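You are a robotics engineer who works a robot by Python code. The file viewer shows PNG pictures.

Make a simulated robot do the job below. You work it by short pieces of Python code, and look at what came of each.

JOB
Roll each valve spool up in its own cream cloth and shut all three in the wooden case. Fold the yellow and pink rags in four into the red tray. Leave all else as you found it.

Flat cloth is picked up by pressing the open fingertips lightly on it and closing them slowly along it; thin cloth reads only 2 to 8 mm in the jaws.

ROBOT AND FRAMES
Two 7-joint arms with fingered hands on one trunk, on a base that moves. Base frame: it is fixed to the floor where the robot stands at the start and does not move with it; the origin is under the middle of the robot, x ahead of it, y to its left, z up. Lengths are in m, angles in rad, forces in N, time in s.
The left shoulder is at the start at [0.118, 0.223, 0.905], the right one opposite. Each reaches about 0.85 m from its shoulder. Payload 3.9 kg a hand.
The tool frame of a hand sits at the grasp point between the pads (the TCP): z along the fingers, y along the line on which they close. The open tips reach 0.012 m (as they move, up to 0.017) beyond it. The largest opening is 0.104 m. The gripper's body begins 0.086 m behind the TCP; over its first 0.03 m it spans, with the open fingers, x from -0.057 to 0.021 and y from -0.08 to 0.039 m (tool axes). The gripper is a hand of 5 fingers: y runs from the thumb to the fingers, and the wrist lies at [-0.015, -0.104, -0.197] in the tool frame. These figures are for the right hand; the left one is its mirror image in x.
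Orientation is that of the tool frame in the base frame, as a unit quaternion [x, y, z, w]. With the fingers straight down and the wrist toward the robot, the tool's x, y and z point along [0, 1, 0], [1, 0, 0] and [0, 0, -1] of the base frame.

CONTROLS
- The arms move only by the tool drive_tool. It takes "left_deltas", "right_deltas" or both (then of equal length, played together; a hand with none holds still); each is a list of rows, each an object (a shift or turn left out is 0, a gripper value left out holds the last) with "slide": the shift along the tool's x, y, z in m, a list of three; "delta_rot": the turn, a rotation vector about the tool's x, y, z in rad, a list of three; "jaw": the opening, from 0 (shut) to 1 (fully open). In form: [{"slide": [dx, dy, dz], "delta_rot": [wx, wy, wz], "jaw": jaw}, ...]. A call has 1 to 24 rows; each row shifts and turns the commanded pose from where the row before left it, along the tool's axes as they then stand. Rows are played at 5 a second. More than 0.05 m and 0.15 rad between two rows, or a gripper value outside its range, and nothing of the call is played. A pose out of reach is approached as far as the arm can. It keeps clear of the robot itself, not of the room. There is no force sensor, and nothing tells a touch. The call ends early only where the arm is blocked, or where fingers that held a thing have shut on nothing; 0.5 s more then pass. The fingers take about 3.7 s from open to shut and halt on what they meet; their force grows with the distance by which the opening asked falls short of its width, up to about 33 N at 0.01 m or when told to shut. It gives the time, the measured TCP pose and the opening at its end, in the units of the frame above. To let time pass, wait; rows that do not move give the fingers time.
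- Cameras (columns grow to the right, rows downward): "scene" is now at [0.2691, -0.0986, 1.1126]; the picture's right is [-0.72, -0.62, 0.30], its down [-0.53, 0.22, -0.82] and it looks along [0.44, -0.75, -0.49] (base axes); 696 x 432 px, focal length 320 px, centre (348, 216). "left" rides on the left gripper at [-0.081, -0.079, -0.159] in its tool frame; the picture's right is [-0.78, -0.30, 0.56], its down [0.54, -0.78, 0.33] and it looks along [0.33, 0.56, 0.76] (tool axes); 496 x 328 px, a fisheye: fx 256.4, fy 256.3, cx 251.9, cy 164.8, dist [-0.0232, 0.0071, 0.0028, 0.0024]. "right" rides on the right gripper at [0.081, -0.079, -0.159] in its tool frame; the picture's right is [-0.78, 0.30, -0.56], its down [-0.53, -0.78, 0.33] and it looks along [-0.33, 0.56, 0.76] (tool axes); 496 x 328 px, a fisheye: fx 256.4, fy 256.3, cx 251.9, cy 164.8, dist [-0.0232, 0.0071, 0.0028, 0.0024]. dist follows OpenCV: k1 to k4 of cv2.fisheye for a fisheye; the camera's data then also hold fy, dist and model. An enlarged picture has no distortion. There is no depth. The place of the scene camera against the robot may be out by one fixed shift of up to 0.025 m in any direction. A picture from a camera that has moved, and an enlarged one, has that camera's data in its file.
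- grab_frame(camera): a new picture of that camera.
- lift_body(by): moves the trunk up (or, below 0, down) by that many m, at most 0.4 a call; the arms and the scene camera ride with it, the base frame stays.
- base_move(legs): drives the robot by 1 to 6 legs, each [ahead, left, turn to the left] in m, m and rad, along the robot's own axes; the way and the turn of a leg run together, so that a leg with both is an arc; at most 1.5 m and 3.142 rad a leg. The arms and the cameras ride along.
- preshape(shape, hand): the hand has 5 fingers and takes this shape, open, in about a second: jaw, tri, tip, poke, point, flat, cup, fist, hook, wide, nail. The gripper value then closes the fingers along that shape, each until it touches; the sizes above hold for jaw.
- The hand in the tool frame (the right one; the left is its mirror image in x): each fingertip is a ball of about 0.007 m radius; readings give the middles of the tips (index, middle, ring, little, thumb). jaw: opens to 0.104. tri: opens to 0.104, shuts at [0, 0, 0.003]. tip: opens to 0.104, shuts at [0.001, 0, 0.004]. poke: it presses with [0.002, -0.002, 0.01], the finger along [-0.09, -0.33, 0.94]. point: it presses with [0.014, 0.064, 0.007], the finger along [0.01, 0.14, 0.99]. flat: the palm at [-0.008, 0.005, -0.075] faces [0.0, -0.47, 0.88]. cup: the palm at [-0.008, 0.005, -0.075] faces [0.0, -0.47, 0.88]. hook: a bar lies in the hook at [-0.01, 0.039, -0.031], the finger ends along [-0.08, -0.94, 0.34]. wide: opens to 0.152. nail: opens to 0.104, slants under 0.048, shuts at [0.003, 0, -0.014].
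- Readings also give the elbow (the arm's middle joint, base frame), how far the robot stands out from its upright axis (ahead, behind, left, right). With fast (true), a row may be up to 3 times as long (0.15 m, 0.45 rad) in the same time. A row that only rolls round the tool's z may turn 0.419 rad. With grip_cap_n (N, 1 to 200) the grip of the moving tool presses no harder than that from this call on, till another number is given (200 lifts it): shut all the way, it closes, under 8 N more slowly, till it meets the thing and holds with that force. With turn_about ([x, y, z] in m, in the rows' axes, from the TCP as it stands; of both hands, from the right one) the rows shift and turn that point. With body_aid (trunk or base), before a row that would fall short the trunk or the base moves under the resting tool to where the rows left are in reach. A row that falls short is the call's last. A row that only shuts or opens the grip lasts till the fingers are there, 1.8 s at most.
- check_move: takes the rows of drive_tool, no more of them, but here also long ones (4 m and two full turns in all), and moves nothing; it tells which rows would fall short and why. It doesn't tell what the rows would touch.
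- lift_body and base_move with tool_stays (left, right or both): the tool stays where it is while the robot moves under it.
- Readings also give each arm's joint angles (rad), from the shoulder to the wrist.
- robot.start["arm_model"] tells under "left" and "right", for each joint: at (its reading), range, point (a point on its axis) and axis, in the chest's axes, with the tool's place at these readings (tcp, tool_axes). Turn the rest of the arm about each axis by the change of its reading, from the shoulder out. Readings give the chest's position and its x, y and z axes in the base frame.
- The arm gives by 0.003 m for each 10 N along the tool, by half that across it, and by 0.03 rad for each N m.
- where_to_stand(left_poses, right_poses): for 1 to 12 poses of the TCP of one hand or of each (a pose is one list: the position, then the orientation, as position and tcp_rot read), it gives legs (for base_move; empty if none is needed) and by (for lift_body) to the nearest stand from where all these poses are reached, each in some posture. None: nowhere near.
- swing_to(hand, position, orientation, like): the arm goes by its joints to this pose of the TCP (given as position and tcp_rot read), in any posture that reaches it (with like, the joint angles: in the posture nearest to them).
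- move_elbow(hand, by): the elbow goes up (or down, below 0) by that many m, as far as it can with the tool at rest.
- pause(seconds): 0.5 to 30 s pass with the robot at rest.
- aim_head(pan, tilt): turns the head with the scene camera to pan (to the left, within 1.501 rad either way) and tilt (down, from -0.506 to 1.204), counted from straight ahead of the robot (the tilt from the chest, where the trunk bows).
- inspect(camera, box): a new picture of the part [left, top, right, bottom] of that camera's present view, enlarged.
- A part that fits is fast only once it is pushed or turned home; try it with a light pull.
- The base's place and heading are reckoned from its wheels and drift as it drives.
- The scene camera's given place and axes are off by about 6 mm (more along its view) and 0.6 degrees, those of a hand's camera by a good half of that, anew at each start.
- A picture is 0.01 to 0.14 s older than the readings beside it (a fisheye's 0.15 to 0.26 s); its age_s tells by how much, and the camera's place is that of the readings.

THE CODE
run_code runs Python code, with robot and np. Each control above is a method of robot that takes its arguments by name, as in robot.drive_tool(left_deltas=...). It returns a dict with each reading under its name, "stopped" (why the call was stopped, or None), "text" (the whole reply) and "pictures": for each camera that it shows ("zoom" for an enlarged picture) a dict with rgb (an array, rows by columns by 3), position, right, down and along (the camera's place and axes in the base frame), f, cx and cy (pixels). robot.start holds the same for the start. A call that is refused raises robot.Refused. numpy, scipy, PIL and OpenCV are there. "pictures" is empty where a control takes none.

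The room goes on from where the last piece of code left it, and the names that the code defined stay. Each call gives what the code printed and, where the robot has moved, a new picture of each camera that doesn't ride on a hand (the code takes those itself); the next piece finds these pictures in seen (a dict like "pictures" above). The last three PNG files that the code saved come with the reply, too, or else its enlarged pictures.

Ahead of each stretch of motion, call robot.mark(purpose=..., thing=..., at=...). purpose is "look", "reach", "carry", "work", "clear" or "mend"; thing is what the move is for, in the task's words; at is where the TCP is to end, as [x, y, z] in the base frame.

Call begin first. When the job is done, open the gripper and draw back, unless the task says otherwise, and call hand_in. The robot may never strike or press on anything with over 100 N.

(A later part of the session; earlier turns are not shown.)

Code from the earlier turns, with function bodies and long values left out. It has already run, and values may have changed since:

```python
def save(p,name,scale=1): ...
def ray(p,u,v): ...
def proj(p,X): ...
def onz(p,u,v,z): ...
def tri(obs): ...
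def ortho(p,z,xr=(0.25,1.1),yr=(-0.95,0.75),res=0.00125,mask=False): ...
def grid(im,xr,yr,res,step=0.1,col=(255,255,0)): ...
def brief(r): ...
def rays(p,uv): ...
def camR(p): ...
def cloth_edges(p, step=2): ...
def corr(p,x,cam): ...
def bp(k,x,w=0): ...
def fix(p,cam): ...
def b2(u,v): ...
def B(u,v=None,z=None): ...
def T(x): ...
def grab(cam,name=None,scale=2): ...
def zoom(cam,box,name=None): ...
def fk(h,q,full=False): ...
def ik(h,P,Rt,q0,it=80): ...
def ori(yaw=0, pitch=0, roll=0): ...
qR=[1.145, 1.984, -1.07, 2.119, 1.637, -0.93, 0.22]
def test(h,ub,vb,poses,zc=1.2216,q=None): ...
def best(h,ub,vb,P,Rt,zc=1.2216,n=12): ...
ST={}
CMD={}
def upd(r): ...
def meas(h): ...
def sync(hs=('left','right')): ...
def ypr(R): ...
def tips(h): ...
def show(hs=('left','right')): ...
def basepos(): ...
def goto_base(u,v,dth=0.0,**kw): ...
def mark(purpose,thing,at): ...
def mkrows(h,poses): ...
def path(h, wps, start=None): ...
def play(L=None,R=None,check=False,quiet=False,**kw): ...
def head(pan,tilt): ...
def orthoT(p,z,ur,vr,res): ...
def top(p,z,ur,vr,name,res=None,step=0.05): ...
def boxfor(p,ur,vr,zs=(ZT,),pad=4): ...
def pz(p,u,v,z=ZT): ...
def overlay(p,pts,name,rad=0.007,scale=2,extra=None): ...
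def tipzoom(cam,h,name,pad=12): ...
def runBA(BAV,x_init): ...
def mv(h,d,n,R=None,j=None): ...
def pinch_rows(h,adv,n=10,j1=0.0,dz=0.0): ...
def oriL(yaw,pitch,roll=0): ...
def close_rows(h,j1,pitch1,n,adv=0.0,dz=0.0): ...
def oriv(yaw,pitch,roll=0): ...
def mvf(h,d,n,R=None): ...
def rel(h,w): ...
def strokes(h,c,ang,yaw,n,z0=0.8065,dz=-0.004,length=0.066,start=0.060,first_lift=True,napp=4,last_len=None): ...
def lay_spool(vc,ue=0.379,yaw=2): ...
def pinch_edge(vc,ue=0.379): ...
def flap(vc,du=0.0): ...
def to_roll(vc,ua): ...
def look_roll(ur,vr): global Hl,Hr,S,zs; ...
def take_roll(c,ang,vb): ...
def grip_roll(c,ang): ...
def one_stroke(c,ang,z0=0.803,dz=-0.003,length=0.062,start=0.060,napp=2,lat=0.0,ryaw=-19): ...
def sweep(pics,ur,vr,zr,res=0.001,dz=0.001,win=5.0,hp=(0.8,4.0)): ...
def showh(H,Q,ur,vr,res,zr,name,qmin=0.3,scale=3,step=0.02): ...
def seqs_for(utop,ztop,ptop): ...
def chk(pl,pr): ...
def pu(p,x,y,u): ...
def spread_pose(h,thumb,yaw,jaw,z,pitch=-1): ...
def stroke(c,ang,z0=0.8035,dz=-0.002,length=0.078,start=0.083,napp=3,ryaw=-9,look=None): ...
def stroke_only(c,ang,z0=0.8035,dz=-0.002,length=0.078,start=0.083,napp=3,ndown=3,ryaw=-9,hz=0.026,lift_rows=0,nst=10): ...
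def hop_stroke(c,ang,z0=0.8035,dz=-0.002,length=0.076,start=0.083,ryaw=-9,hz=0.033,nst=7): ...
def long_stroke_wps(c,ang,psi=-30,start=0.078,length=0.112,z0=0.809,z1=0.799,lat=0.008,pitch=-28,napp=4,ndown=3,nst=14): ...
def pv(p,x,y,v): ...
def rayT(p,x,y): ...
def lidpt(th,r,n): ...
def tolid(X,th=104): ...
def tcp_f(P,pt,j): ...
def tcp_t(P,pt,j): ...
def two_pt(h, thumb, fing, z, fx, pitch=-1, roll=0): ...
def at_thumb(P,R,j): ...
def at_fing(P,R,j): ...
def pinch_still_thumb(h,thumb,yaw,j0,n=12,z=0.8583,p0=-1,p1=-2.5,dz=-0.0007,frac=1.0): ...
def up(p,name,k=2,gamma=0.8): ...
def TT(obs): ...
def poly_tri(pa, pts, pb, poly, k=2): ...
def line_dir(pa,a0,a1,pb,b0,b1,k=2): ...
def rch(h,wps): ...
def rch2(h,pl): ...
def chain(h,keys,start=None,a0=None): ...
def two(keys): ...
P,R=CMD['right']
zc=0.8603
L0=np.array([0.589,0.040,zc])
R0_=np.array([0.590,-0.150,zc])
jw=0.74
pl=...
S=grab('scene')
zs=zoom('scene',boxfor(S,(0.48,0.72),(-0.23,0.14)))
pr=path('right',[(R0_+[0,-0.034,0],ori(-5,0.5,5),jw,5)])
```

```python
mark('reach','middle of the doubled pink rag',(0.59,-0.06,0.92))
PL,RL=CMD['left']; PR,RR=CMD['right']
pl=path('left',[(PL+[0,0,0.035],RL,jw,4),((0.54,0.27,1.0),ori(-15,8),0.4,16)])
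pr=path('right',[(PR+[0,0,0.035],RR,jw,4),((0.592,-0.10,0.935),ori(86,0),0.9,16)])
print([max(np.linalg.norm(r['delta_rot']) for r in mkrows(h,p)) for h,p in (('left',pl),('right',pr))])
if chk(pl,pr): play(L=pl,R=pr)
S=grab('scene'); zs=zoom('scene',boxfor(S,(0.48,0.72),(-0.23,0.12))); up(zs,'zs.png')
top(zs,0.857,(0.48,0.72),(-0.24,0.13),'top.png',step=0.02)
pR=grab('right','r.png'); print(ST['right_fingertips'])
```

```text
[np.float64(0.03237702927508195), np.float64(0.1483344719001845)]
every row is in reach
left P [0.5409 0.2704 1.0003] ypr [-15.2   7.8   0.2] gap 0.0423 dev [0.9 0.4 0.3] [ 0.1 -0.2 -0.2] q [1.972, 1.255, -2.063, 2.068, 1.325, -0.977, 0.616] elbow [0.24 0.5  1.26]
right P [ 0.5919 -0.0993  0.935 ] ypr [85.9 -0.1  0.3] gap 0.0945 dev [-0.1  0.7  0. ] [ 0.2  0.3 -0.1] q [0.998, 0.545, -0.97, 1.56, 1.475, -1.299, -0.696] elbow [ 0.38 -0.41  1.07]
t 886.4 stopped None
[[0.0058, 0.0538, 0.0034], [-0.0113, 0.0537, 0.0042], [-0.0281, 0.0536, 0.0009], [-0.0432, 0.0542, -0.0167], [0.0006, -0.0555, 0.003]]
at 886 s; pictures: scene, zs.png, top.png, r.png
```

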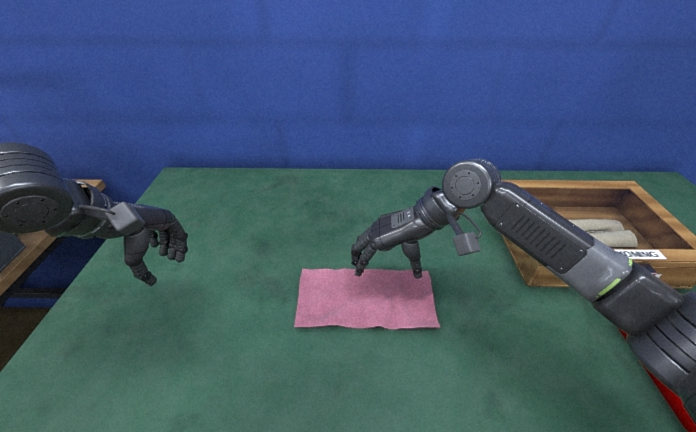

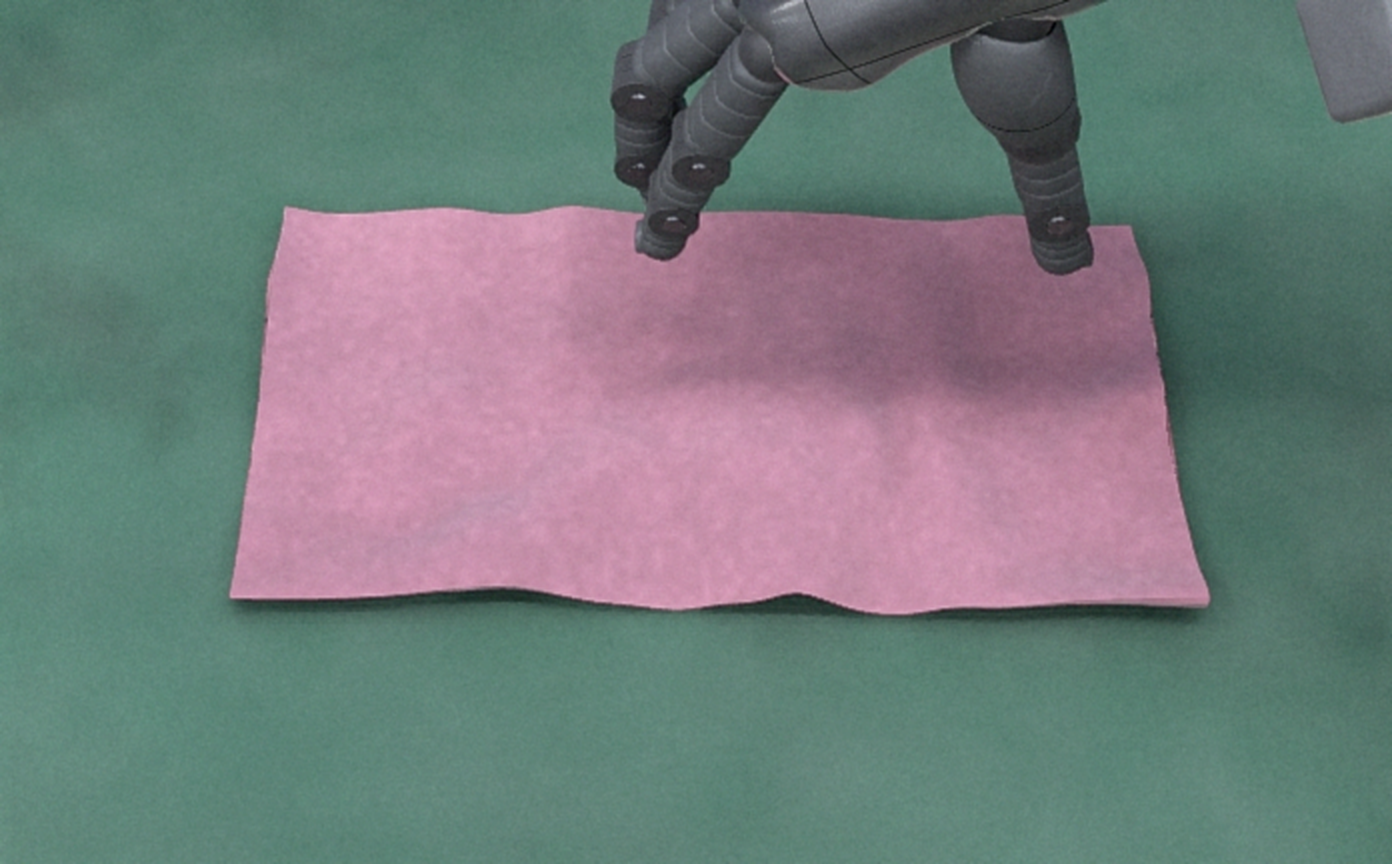

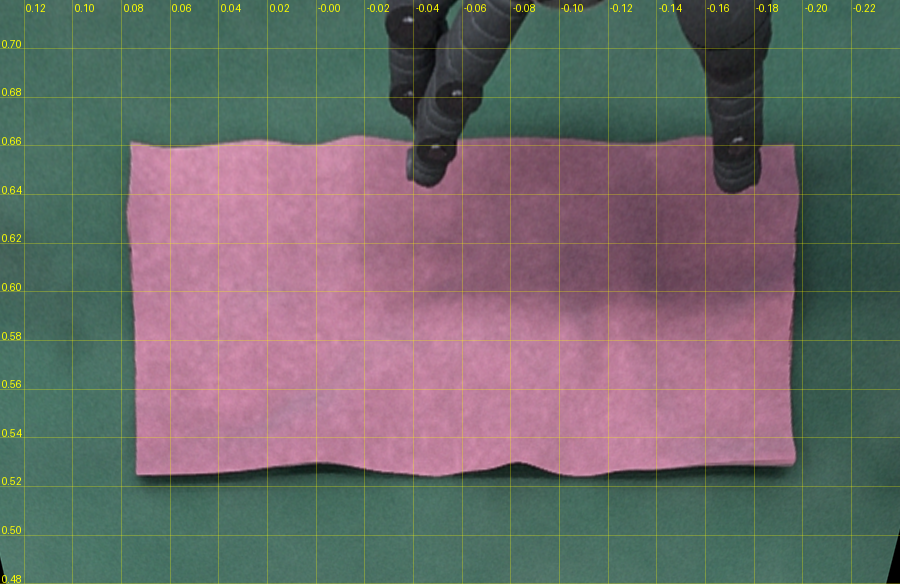

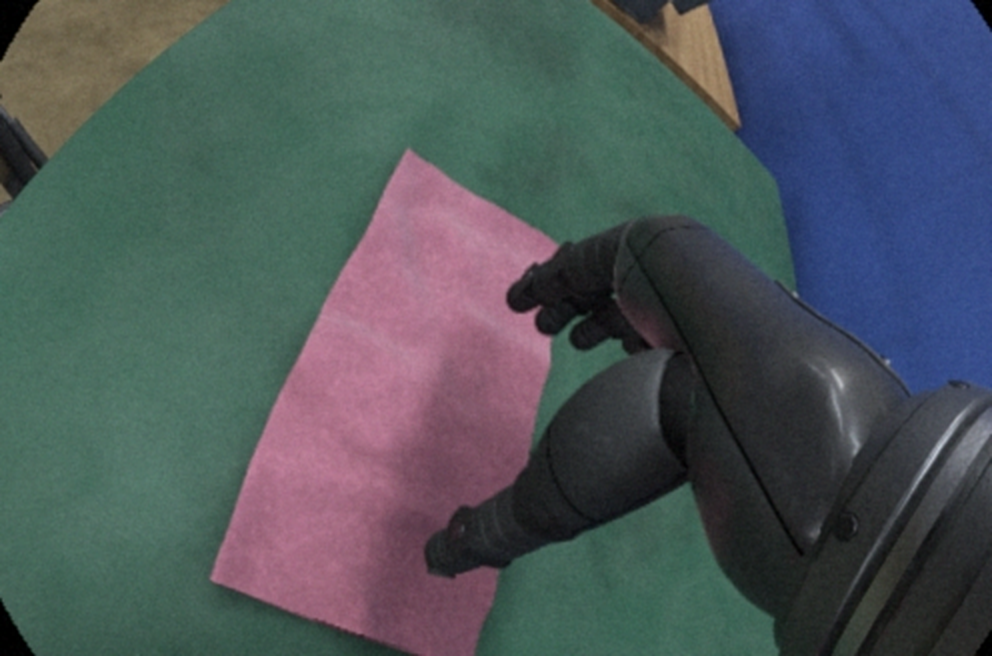

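```python
G=np.array([0.591,-0.061,0.8600]); Rg=ori(90,-0.3)
mark('reach','middle of the doubled pink rag',G)
play(R=path('right',[((0.591,-0.063,0.888),Rg,0.9,6),(G,Rg,0.9,5)]))
play(R=close_rows('right',0.3,-2,16),grip_cap_n=20)
zs=zoom('scene',boxfor(S,(0.48,0.72),(-0.23,0.12))); up(zs,'zs.png')
pR=grab('right','r.png')
```

```text
right P [ 0.5906 -0.0597  0.8625] ypr [89.8 -0.6  0.2] gap 0.0943 dev [-0.4  1.3  2.5] [ 0.3  0.2 -0.2] q [0.918, 0.421, -1.028, 1.407, 1.417, -1.204, -0.84] elbow [ 0.38 -0.37  1.04]
t 888.9 stopped None
right P [ 0.5916 -0.0603  0.8636] ypr [90.3 -1.8 -0.2] gap 0.0342 dev [0.6 0.7 3.6] [-0.2 -0.2  0.3] q [0.909, 0.426, -1.016, 1.407, 1.433, -1.197, -0.866] elbow [ 0.38 -0.37  1.04]
t 892.6 stopped None
at 893 s; pictures: scene, zs.png, r.png
```

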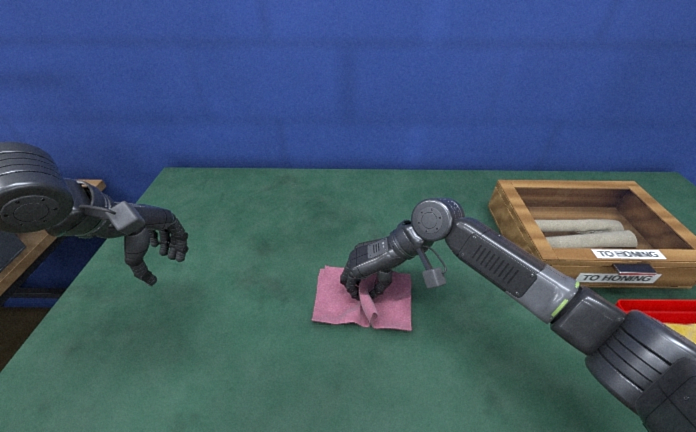

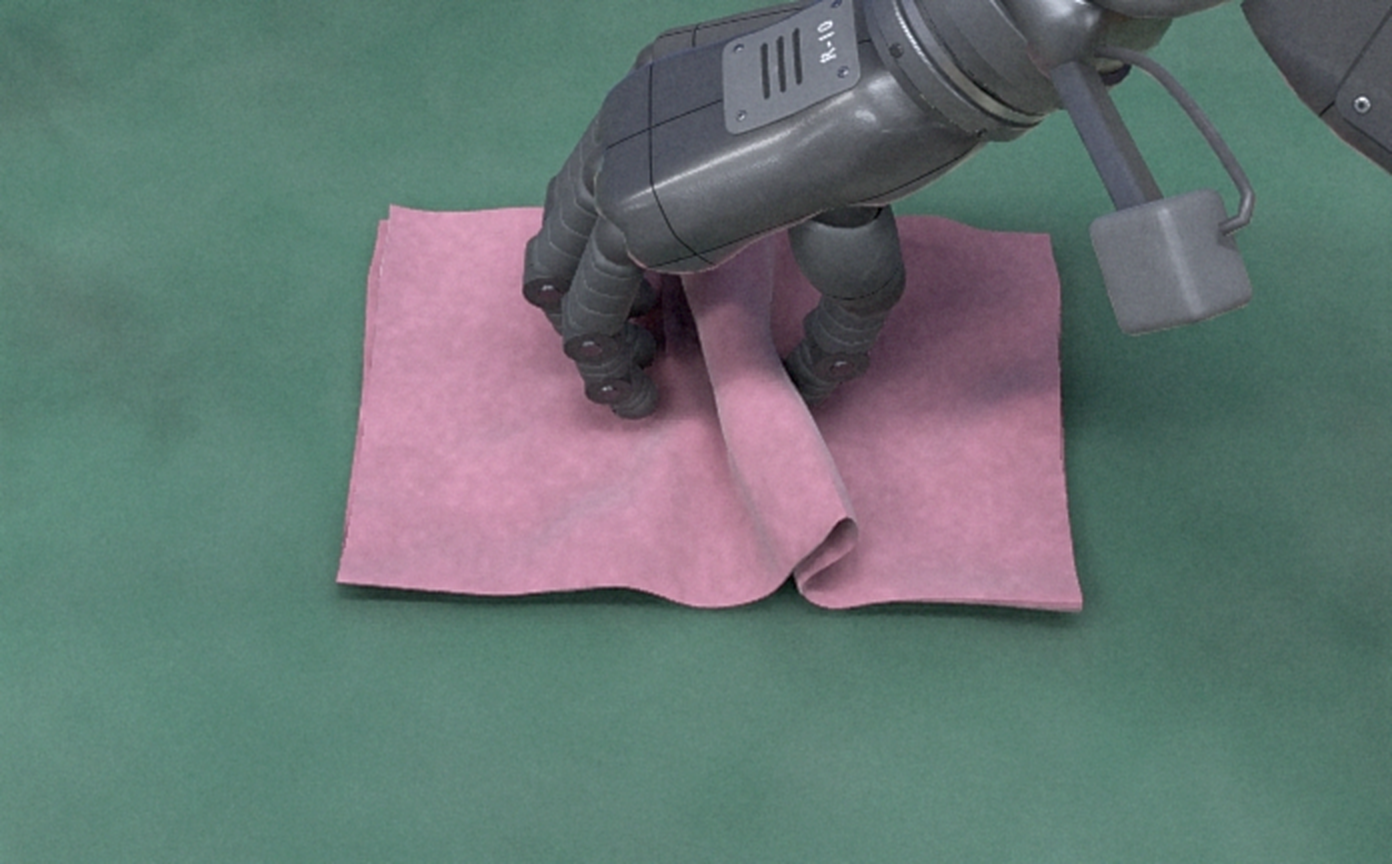

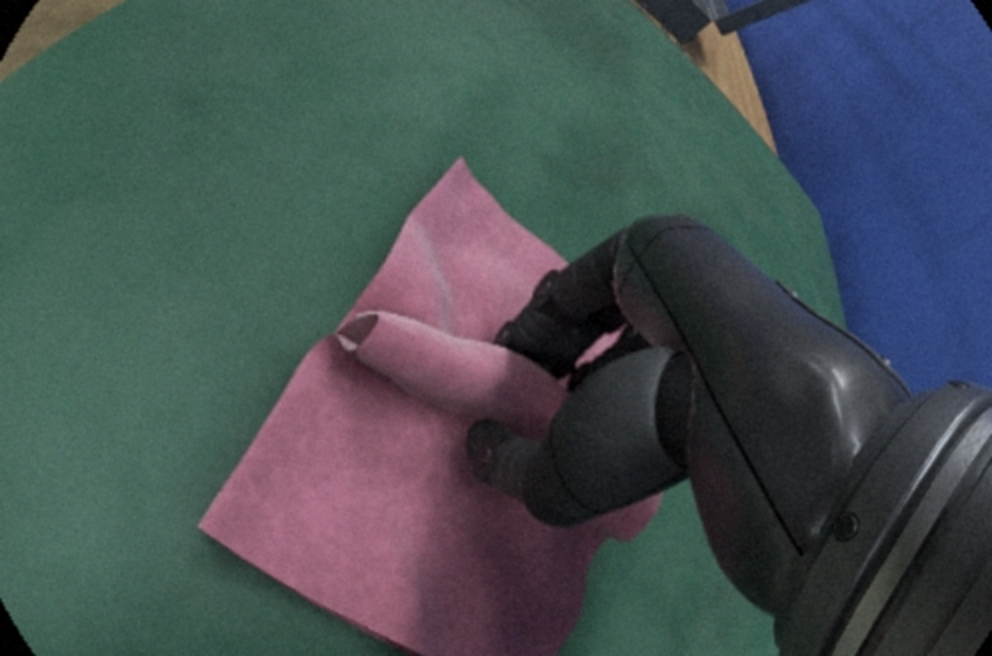

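```python
play(R=close_rows('right',0.0,-3,8)+[(CMD['right'][0],ori(90,-3),0)]*2,grip_cap_n=25)
zs0=zoom('scene',boxfor(S,(0.48,0.72),(-0.23,0.12))); up(zs0,'zs0.png',1)
mark('work','pink rag: second fold',(0.591,-0.061,1.02))
play(R=path('right',[((0.591,-0.061,0.885),ori(90,-3),0,5)]))
zs=zoom('scene',boxfor(S,(0.48,0.72),(-0.23,0.12))); up(zs,'zs.png')
pR=grab('right','r.png')
```

```text
right P [ 0.5906 -0.06    0.8623] ypr [90.3 -3.2 -0.1] gap 0.0075 dev [-0.4  1.   2.3] [ 0.2 -0.1  0.3] q [0.895, 0.433, -1.005, 1.408, 1.449, -1.185, -0.885] elbow [ 0.38 -0.38  1.04]
t 896.0 stopped None
right P [ 0.5908 -0.0604  0.8852] ypr [90.2 -3.   0. ] gap 0.007 dev [-0.2  0.6  0.2] [-0.   0.   0.2] q [0.935, 0.449, -1.014, 1.445, 1.47, -1.206, -0.84] elbow [ 0.38 -0.38  1.05]
t 897.4 stopped None
at 897 s; pictures: scene, zs0.png, zs.png, r.png
```

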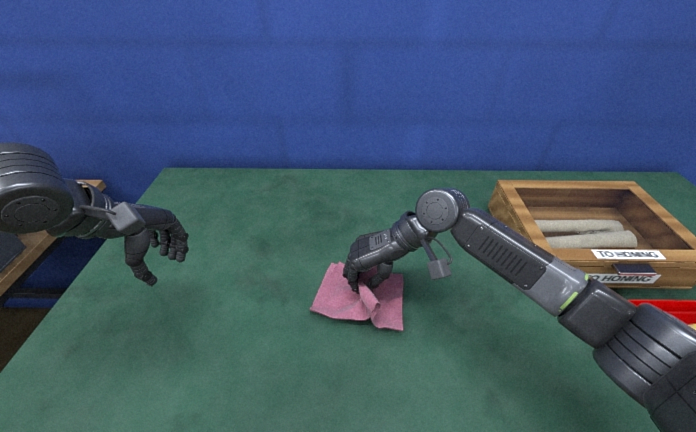

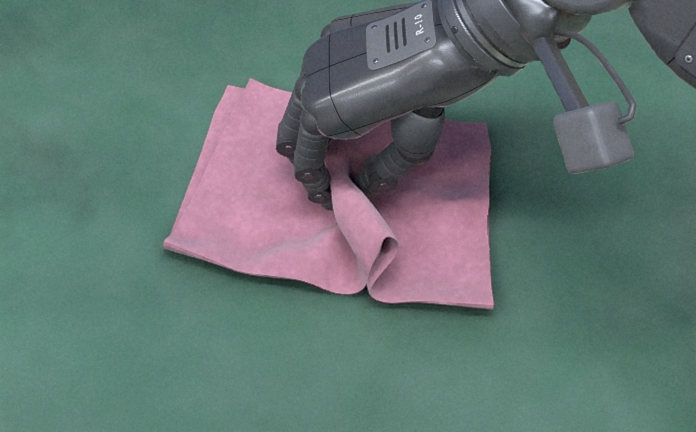

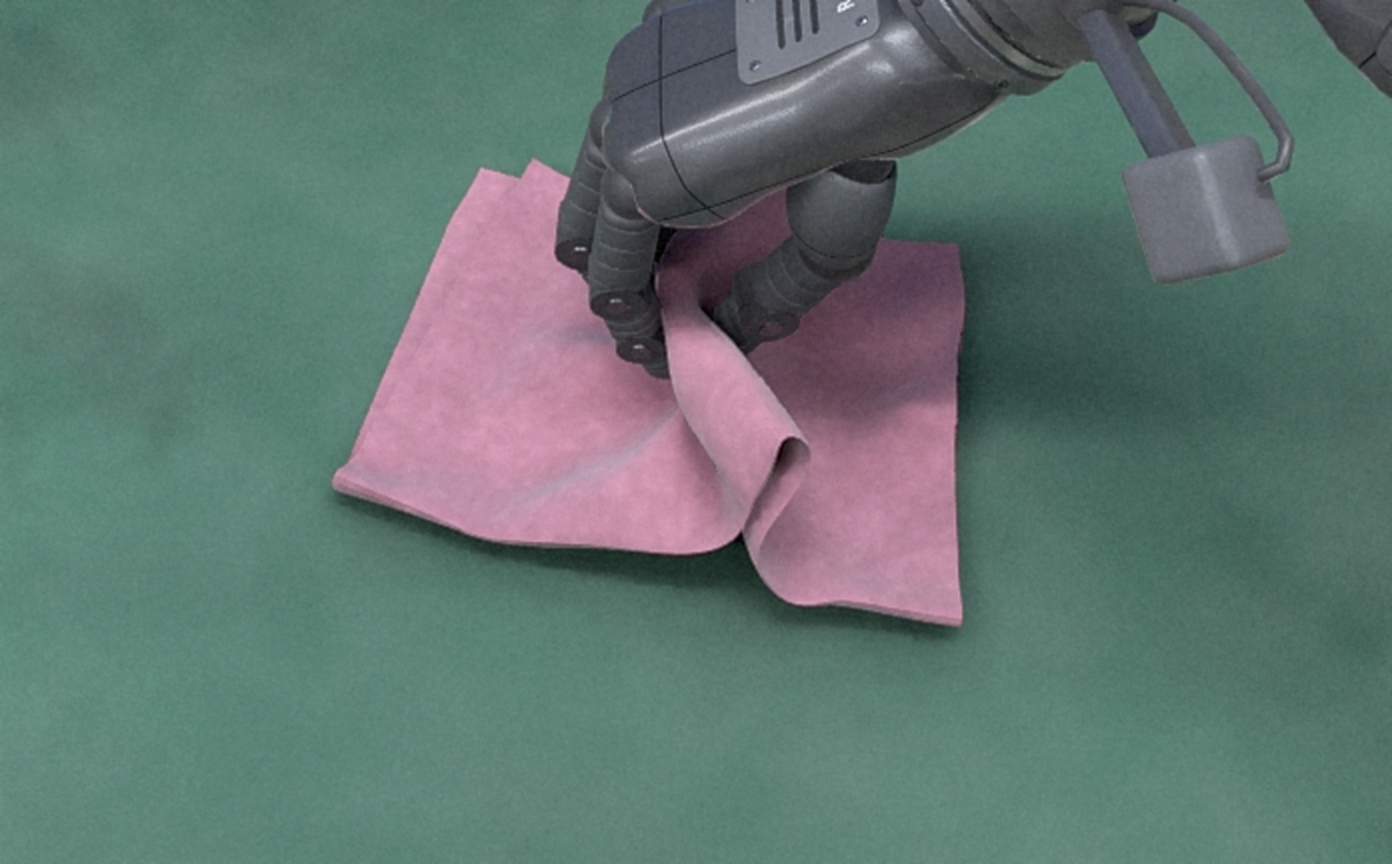

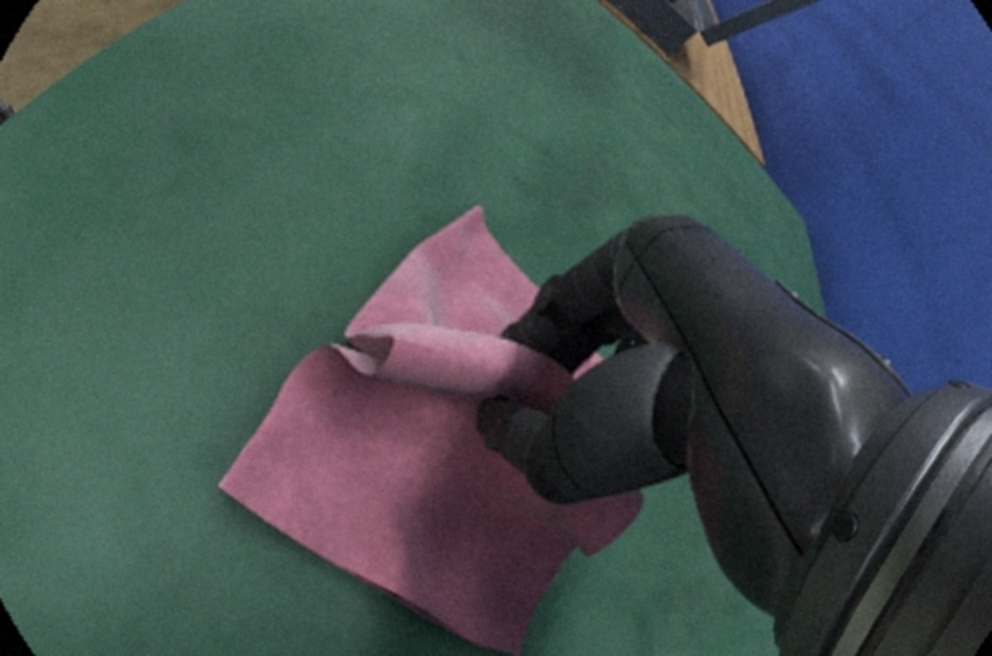

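```python
mark('carry','pink rag, folded in four, to the red tray',(0.471,-0.72,1.05))
play(R=path('right',[((0.591,-0.061,0.975),ori(90,-2),0,9),((0.55,-0.15,1.04),ori(90,0),0,7),((0.49,-0.27,1.07),ori(90,0),0,8)]))
S=grab('scene','s.png'); pR=grab('right','r.png')
```

```text
right P [ 0.4903 -0.2706  1.0699] ypr [90.2 -0.4  0.1] gap 0.007 dev [ 0.3 -0.6 -0.1] [0.4 0.1 0.2] q [0.998, 1.087, -0.672, 1.929, 1.923, -1.55, -0.771] elbow [ 0.28 -0.54  1.14]
t 903.2 stopped None
at 904 s; pictures: scene, s.png, r.png
```

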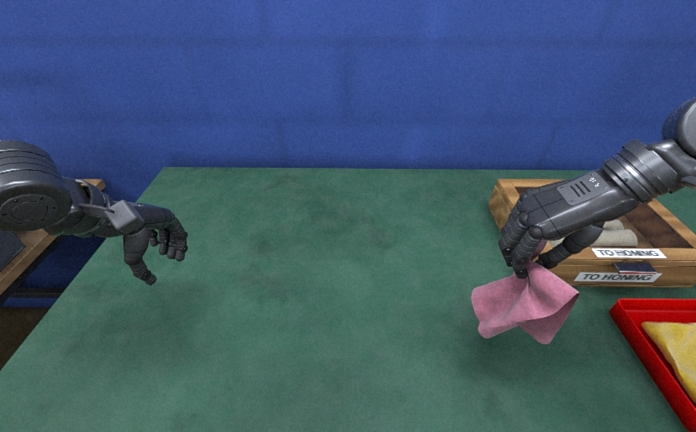

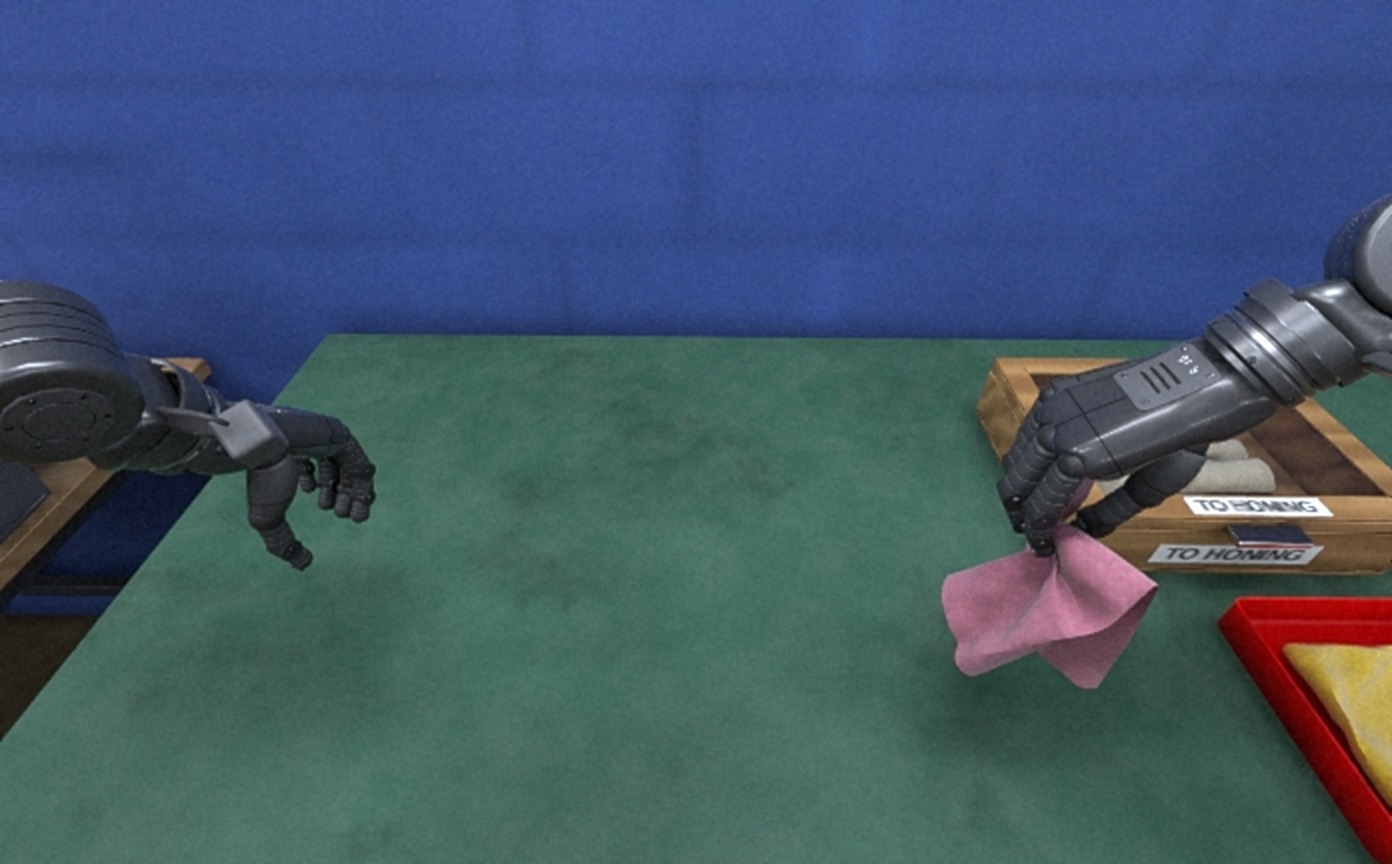

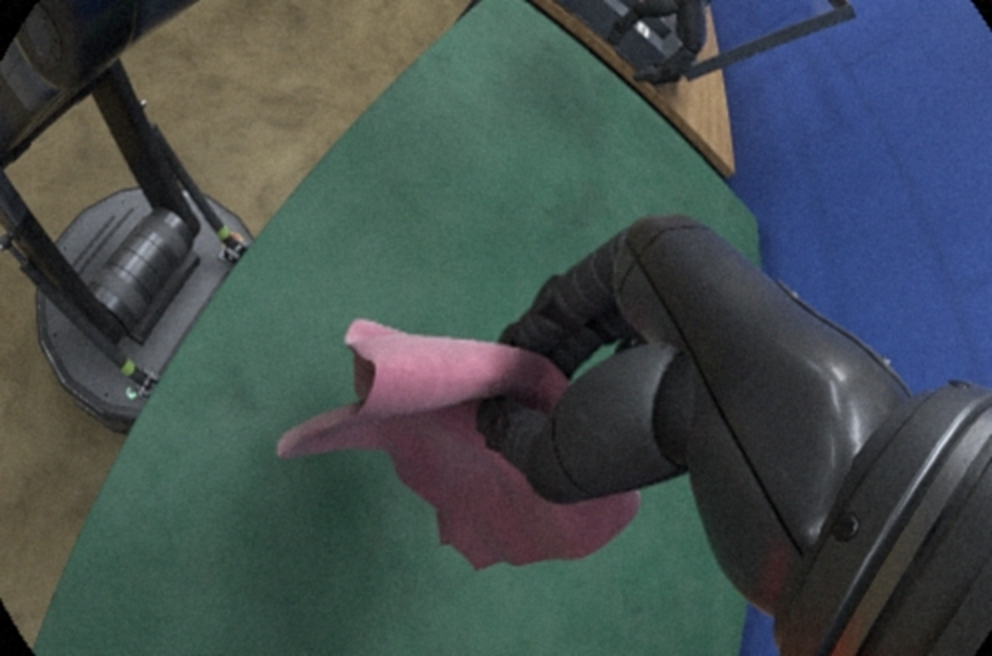

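```python
z1=zoom('scene',[460,245,595,355]); up(z1,'z1.png',2)
z2=zoom('right',[125,135,335,305]); up(z2,'z2.png')
z3=zoom('left',[300,0,496,30]); up(z3,'z3.png',1)
```

```text
at 904 s; pictures: z1.png, z2.png, z3.png
```

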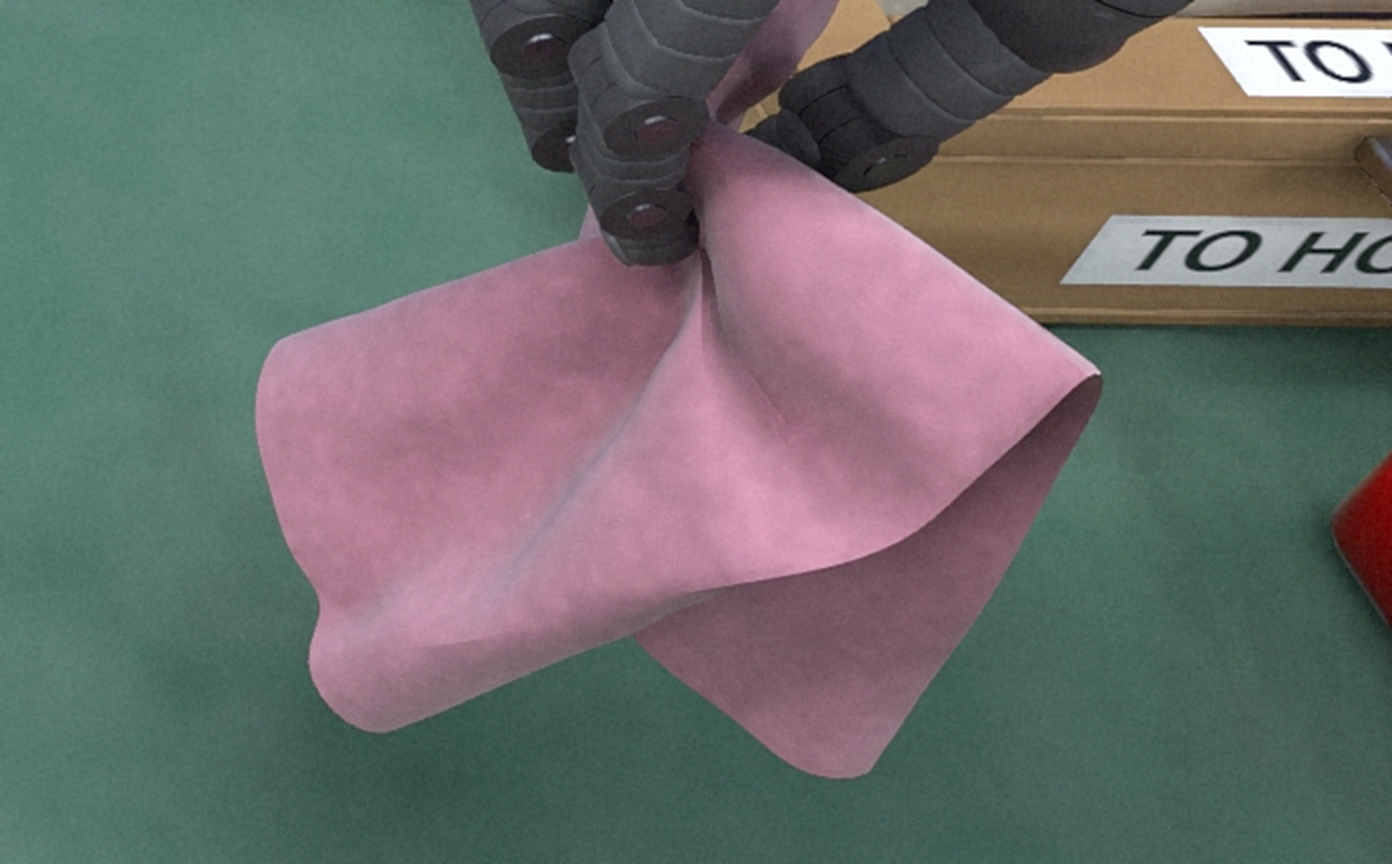

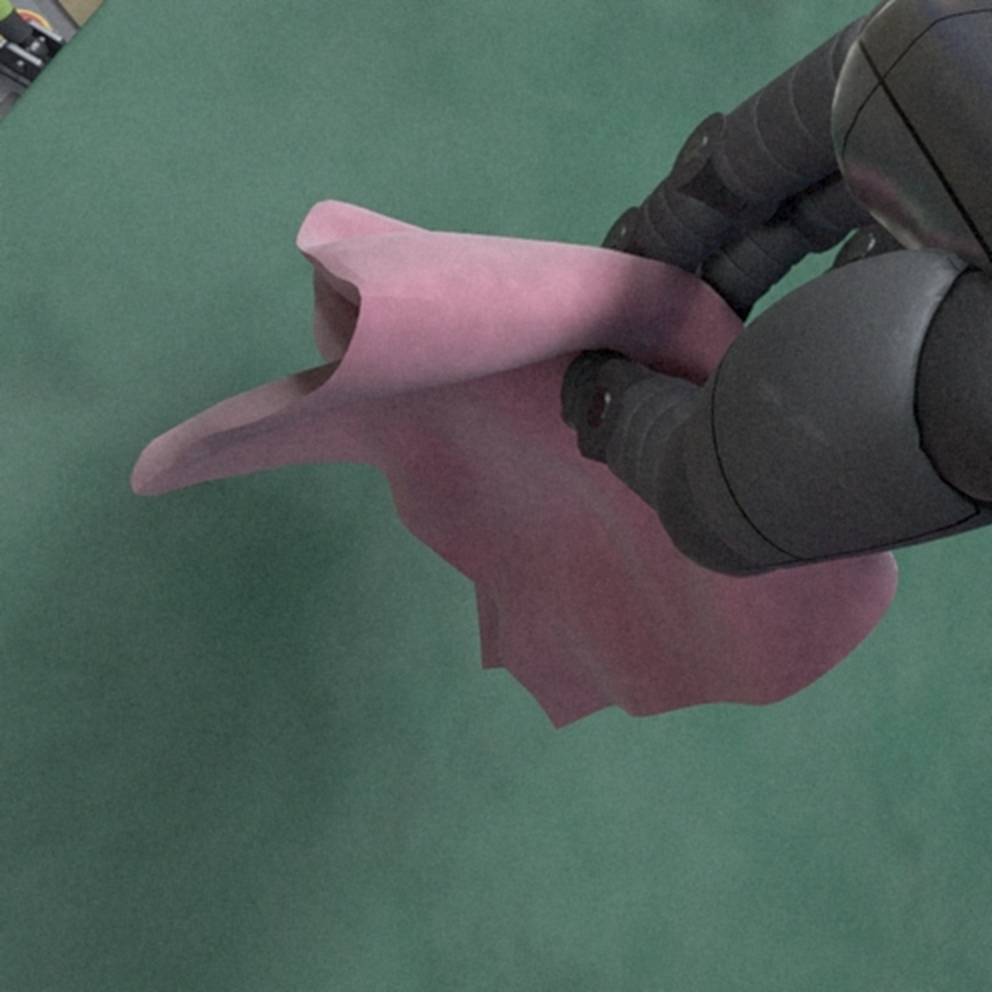

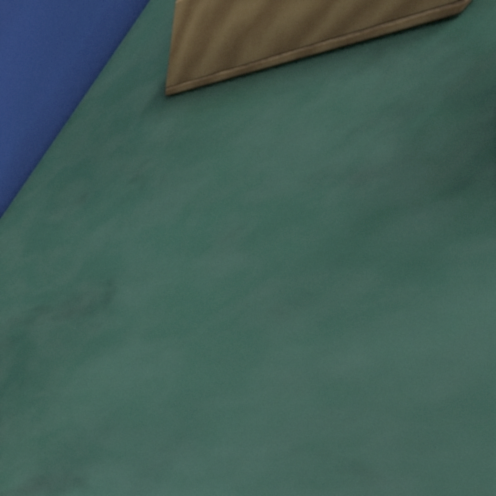

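```python
print('L near corner',TT([(z1,350/2,722/2),(z2,315/2,208/2)]))
print('R near corner',TT([(z1,868/2,772/2),(z2,140/2,493/2)]))
print('crest near',TT([(z1,1100/2,375/2),(z2,360/2,297/2)]))
for u in (0.47,0.49,0.51): print('L bulge',np.round(pu(z1,258/2,390/2,u),3))
for z in (0.97,0.98,0.99): print('R far corners',np.round(pz(z2,556/2,728/2,z),3),np.round(pz(z2,483/2,668/2,z),3))
z3=zoom('left',[200,0,496,10]); up(z3,'z3.png',2)
print(T(np.array(z3['position'])))
```

```text
L near corner (array([ 0.44 , -0.218,  0.984]), [0.0044, 0.0044])
R near corner (array([ 0.435, -0.302,  0.988]), [0.0004, 0.0004])
crest near (array([ 0.436, -0.289,  1.101]), [0.0014, 0.0014])
L bulge [ 0.47  -0.191  1.047]
L bulge [ 0.49  -0.204  1.018]
L bulge [ 0.51  -0.217  0.989]
R far corners [ 0.56  -0.308  0.97 ] [ 0.534 -0.302  0.97 ]
R far corners [ 0.554 -0.31   0.98 ] [ 0.529 -0.304  0.98 ]
R far corners [ 0.548 -0.311  0.99 ] [ 0.524 -0.306  0.99 ]
[0.4623 0.2046 1.1711]
at 904 s; pictures: z3.png
```

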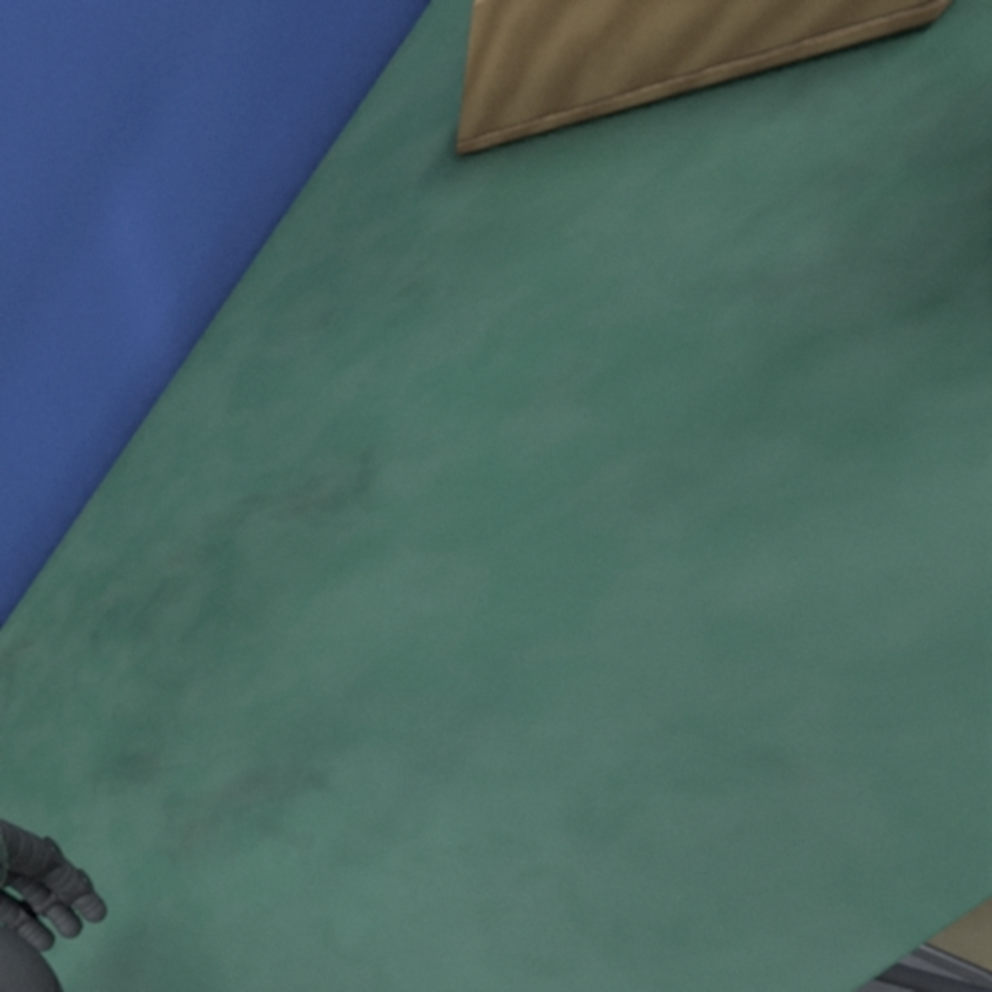

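```python
qR=ST['right_joints'] if 'right_joints' in ST else qR
print([k for k in ST.keys()])
for vb in (-0.23,-0.27,-0.32):
    for P,p in (((0.471,-0.48,0.965),0),((0.471,-0.66,0.889),-15),((0.471,-0.71,0.92),-15)):
        o=best('right',0.11,vb,P,ori(90,p)); print(vb,P,o[0],round(-o[1],2),np.round(o[3],2),np.round(o[4],2))
```

```text
['stopped', 'time', 'left_position', 'left_tcp_rot', 'left_finger_gap', 'left_shape', 'left_fingertips', 'left_joint angles', 'left_elbow', 'right_position', 'right_tcp_rot', 'right_finger_gap', 'right_shape', 'right_fingertips', 'right_joint angles', 'right_elbow', 'trunk travel left (down, up)', 'robot x, y, heading', 'stands out', 'chest position', 'chest axes', 'head pan, tilt', "left joints allow a turn about the tool's z of", "right joints allow a turn about the tool's z of", 'stopped in row 5 (right hand)', 'stopped in row 11 (right hand)', 'stopped in row 4 (right hand)']
-0.23 (0.471, -0.48, 0.965) False 0.58 [ 0.74  1.14 -0.74  1.93  1.82 -1.33 -0.96] [ 0.23 -0.74  1.12]
-0.23 (0.471, -0.66, 0.889) False 0.53 [ 0.64  1.26 -0.88  1.23  2.31 -1.48 -1.86] [ 0.2  -0.76  1.14]
-0.23 (0.471, -0.71, 0.92) False 0.41 [ 1.03  1.31 -1.32  1.06  2.45 -1.59 -1.97] [ 0.21 -0.76  1.17]
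-0.27 (0.471, -0.48, 0.965) False 0.53 [ 1.26  1.17 -1.39  1.98 -1.23  1.08  2.23] [ 0.26 -0.79  1.18]
-0.27 (0.471, -0.66, 0.889) False 0.59 [ 0.56  1.26 -0.79  1.38  2.28 -1.39 -1.76] [ 0.19 -0.8   1.13]
-0.27 (0.471, -0.71, 0.92) False 0.5 [ 0.77  1.32 -1.    1.24  2.37 -1.51 -1.84] [ 0.2  -0.8   1.16]
-0.32 (0.471, -0.48, 0.965) False 0.5 [ 0.88  0.96 -0.9   2.01  1.66 -1.28 -0.7 ] [ 0.28 -0.8   1.1 ]
-0.32 (0.471, -0.66, 0.889) False 0.67 [ 0.47  1.22 -0.69  1.53  2.19 -1.31 -1.62] [ 0.19 -0.84  1.12]
-0.32 (0.471, -0.71, 0.92) False 0.72 [ 1.29  1.36 -1.68  1.43 -0.61  1.29  1.3 ] [ 0.21 -0.86  1.2 ]
at 904 s; pictures: none, as the robot has not moved
```

```python
mark('carry','pink rag, folded in four, to the red tray',(0.48,-0.48,1.07))
goto_base(0.112,-0.245)
head(-0.6,0.85)
show(['right'])
S=grab('scene','s.png'); pR=grab('right','r.png')
top(S,0.889,(0.30,0.66),(-0.80,-0.40),'top.png',step=0.02)
```

```text
base (array([ 0.1091, -0.2416]), 0.0) None
right P [ 0.4814 -0.4819  1.0693] ypr [90.1 -0.4  0.1] gap 0.007 dev [-0.   1.3  0.2] [0. 0. 0.] q [0.998, 1.087, -0.672, 1.927, 1.922, -1.548, -0.771] elbow [ 0.27 -0.75  1.14]
t 907.8 stopped None
at 908 s; pictures: scene, s.png, r.png, top.png
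```

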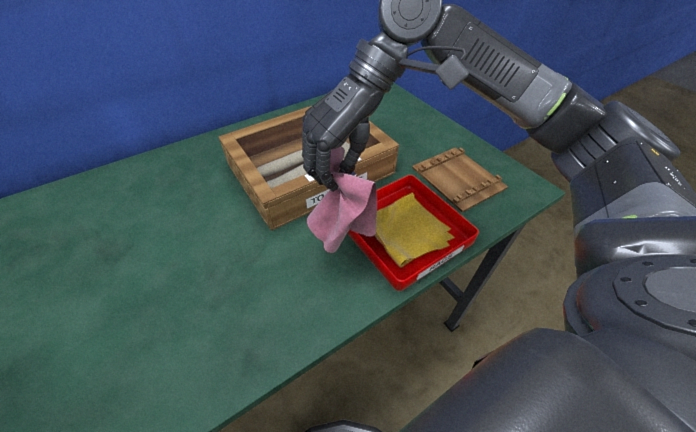

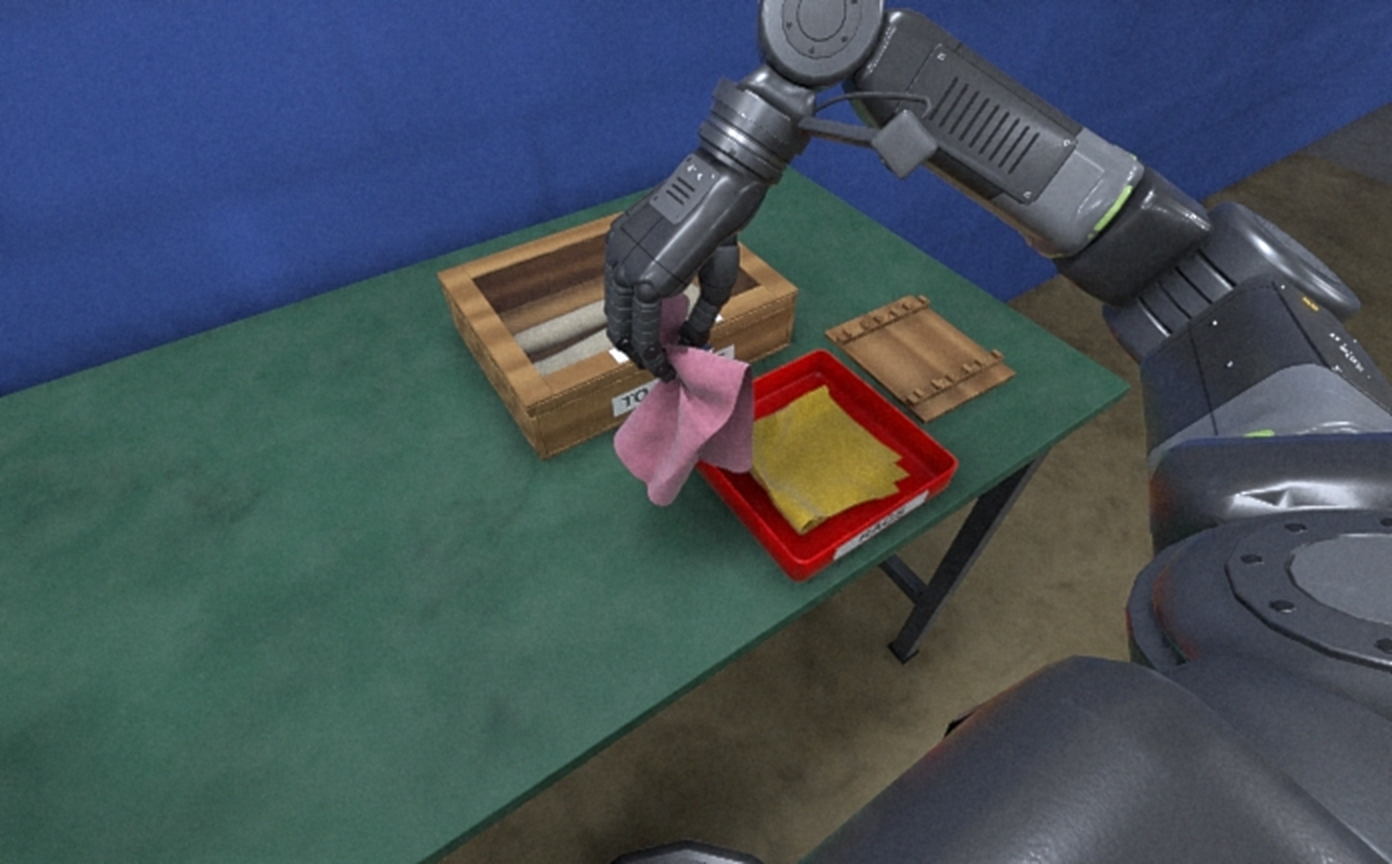

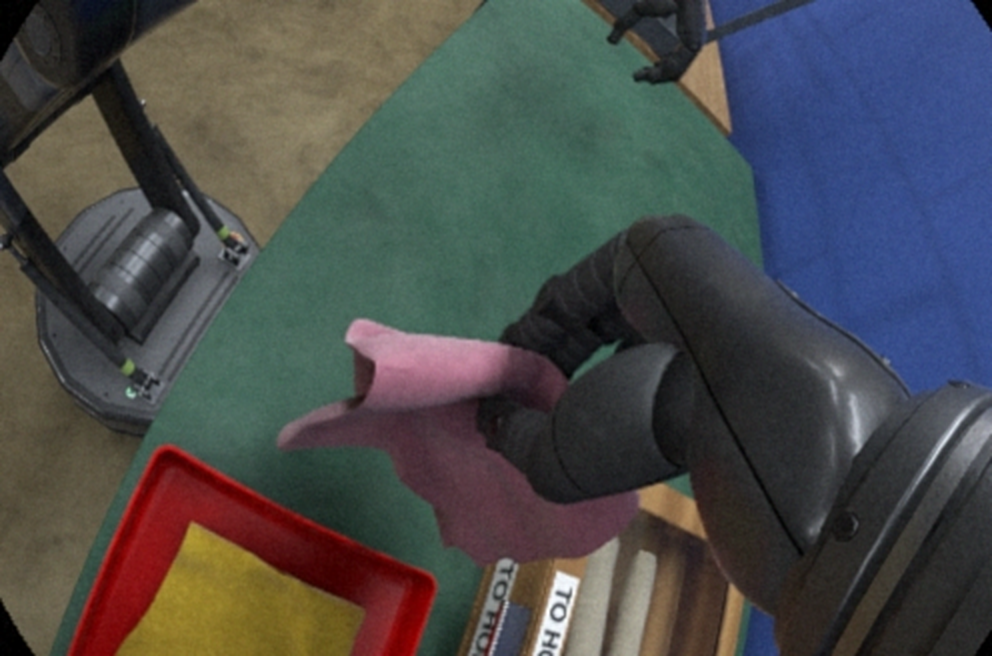

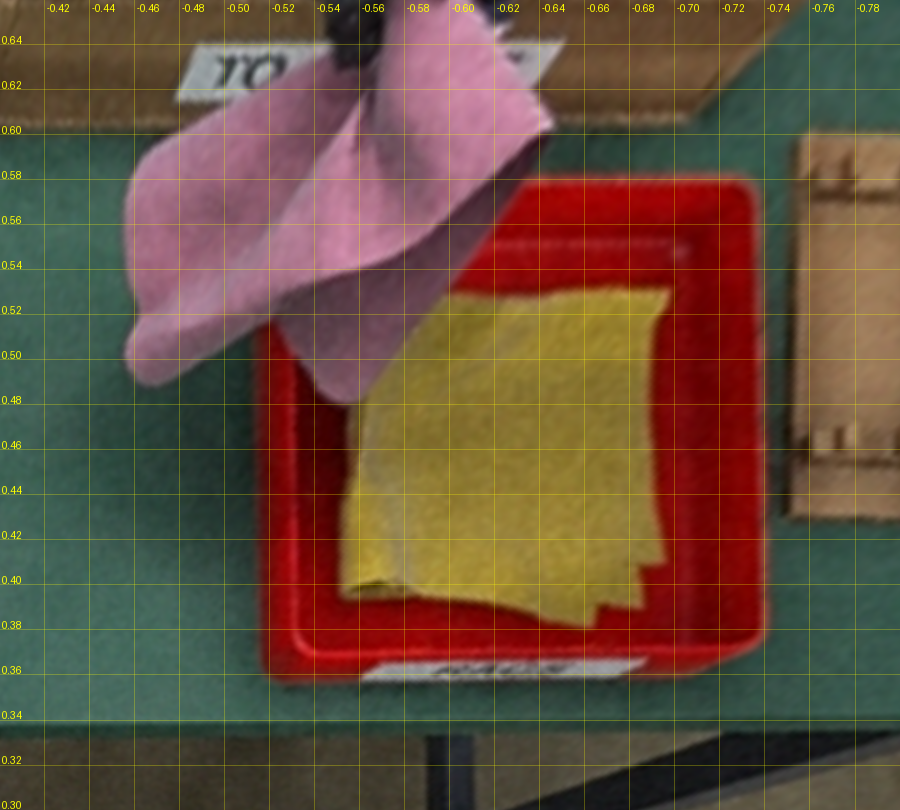

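```python
mark('carry','pink rag, folded in four, into the red tray',(0.471,-0.66,0.89))
wp=[((0.473,-0.468,0.975),ori(90,-3),0,7),((0.472,-0.495,0.955),ori(90,-6),0,3),((0.471,-0.55,0.945),ori(90,-10),0,5),((0.471,-0.595,0.928),ori(90,-13),0,5)]
t=rch('right',wp+[((0.471,-0.662,0.89),ori(90,-15),0,6),((0.471,-0.70,0.92),ori(90,-15),0,4)]); print(t)
if 'every row' in t: play(R=path('right',wp))
S=grab('scene'); zs=zoom('scene',boxfor(S,(0.35,0.60),(-0.76,-0.46),(0.86,0.97))); up(zs,'zs.png')
pR=grab('right','r.png')
```

```text
every row is in reach
right P [ 0.47   -0.5945  0.9283] ypr [ 89.9 -12.7   0.2] gap 0.007 dev [-1.   0.5  0.3] [-0.3  0.2 -0.1] q [0.49, 1.297, -0.625, 1.6, 2.197, -1.346, -1.534] elbow [ 0.19 -0.78  1.14]
t 912.1 stopped None
at 912 s; pictures: scene, zs.png, r.png
```

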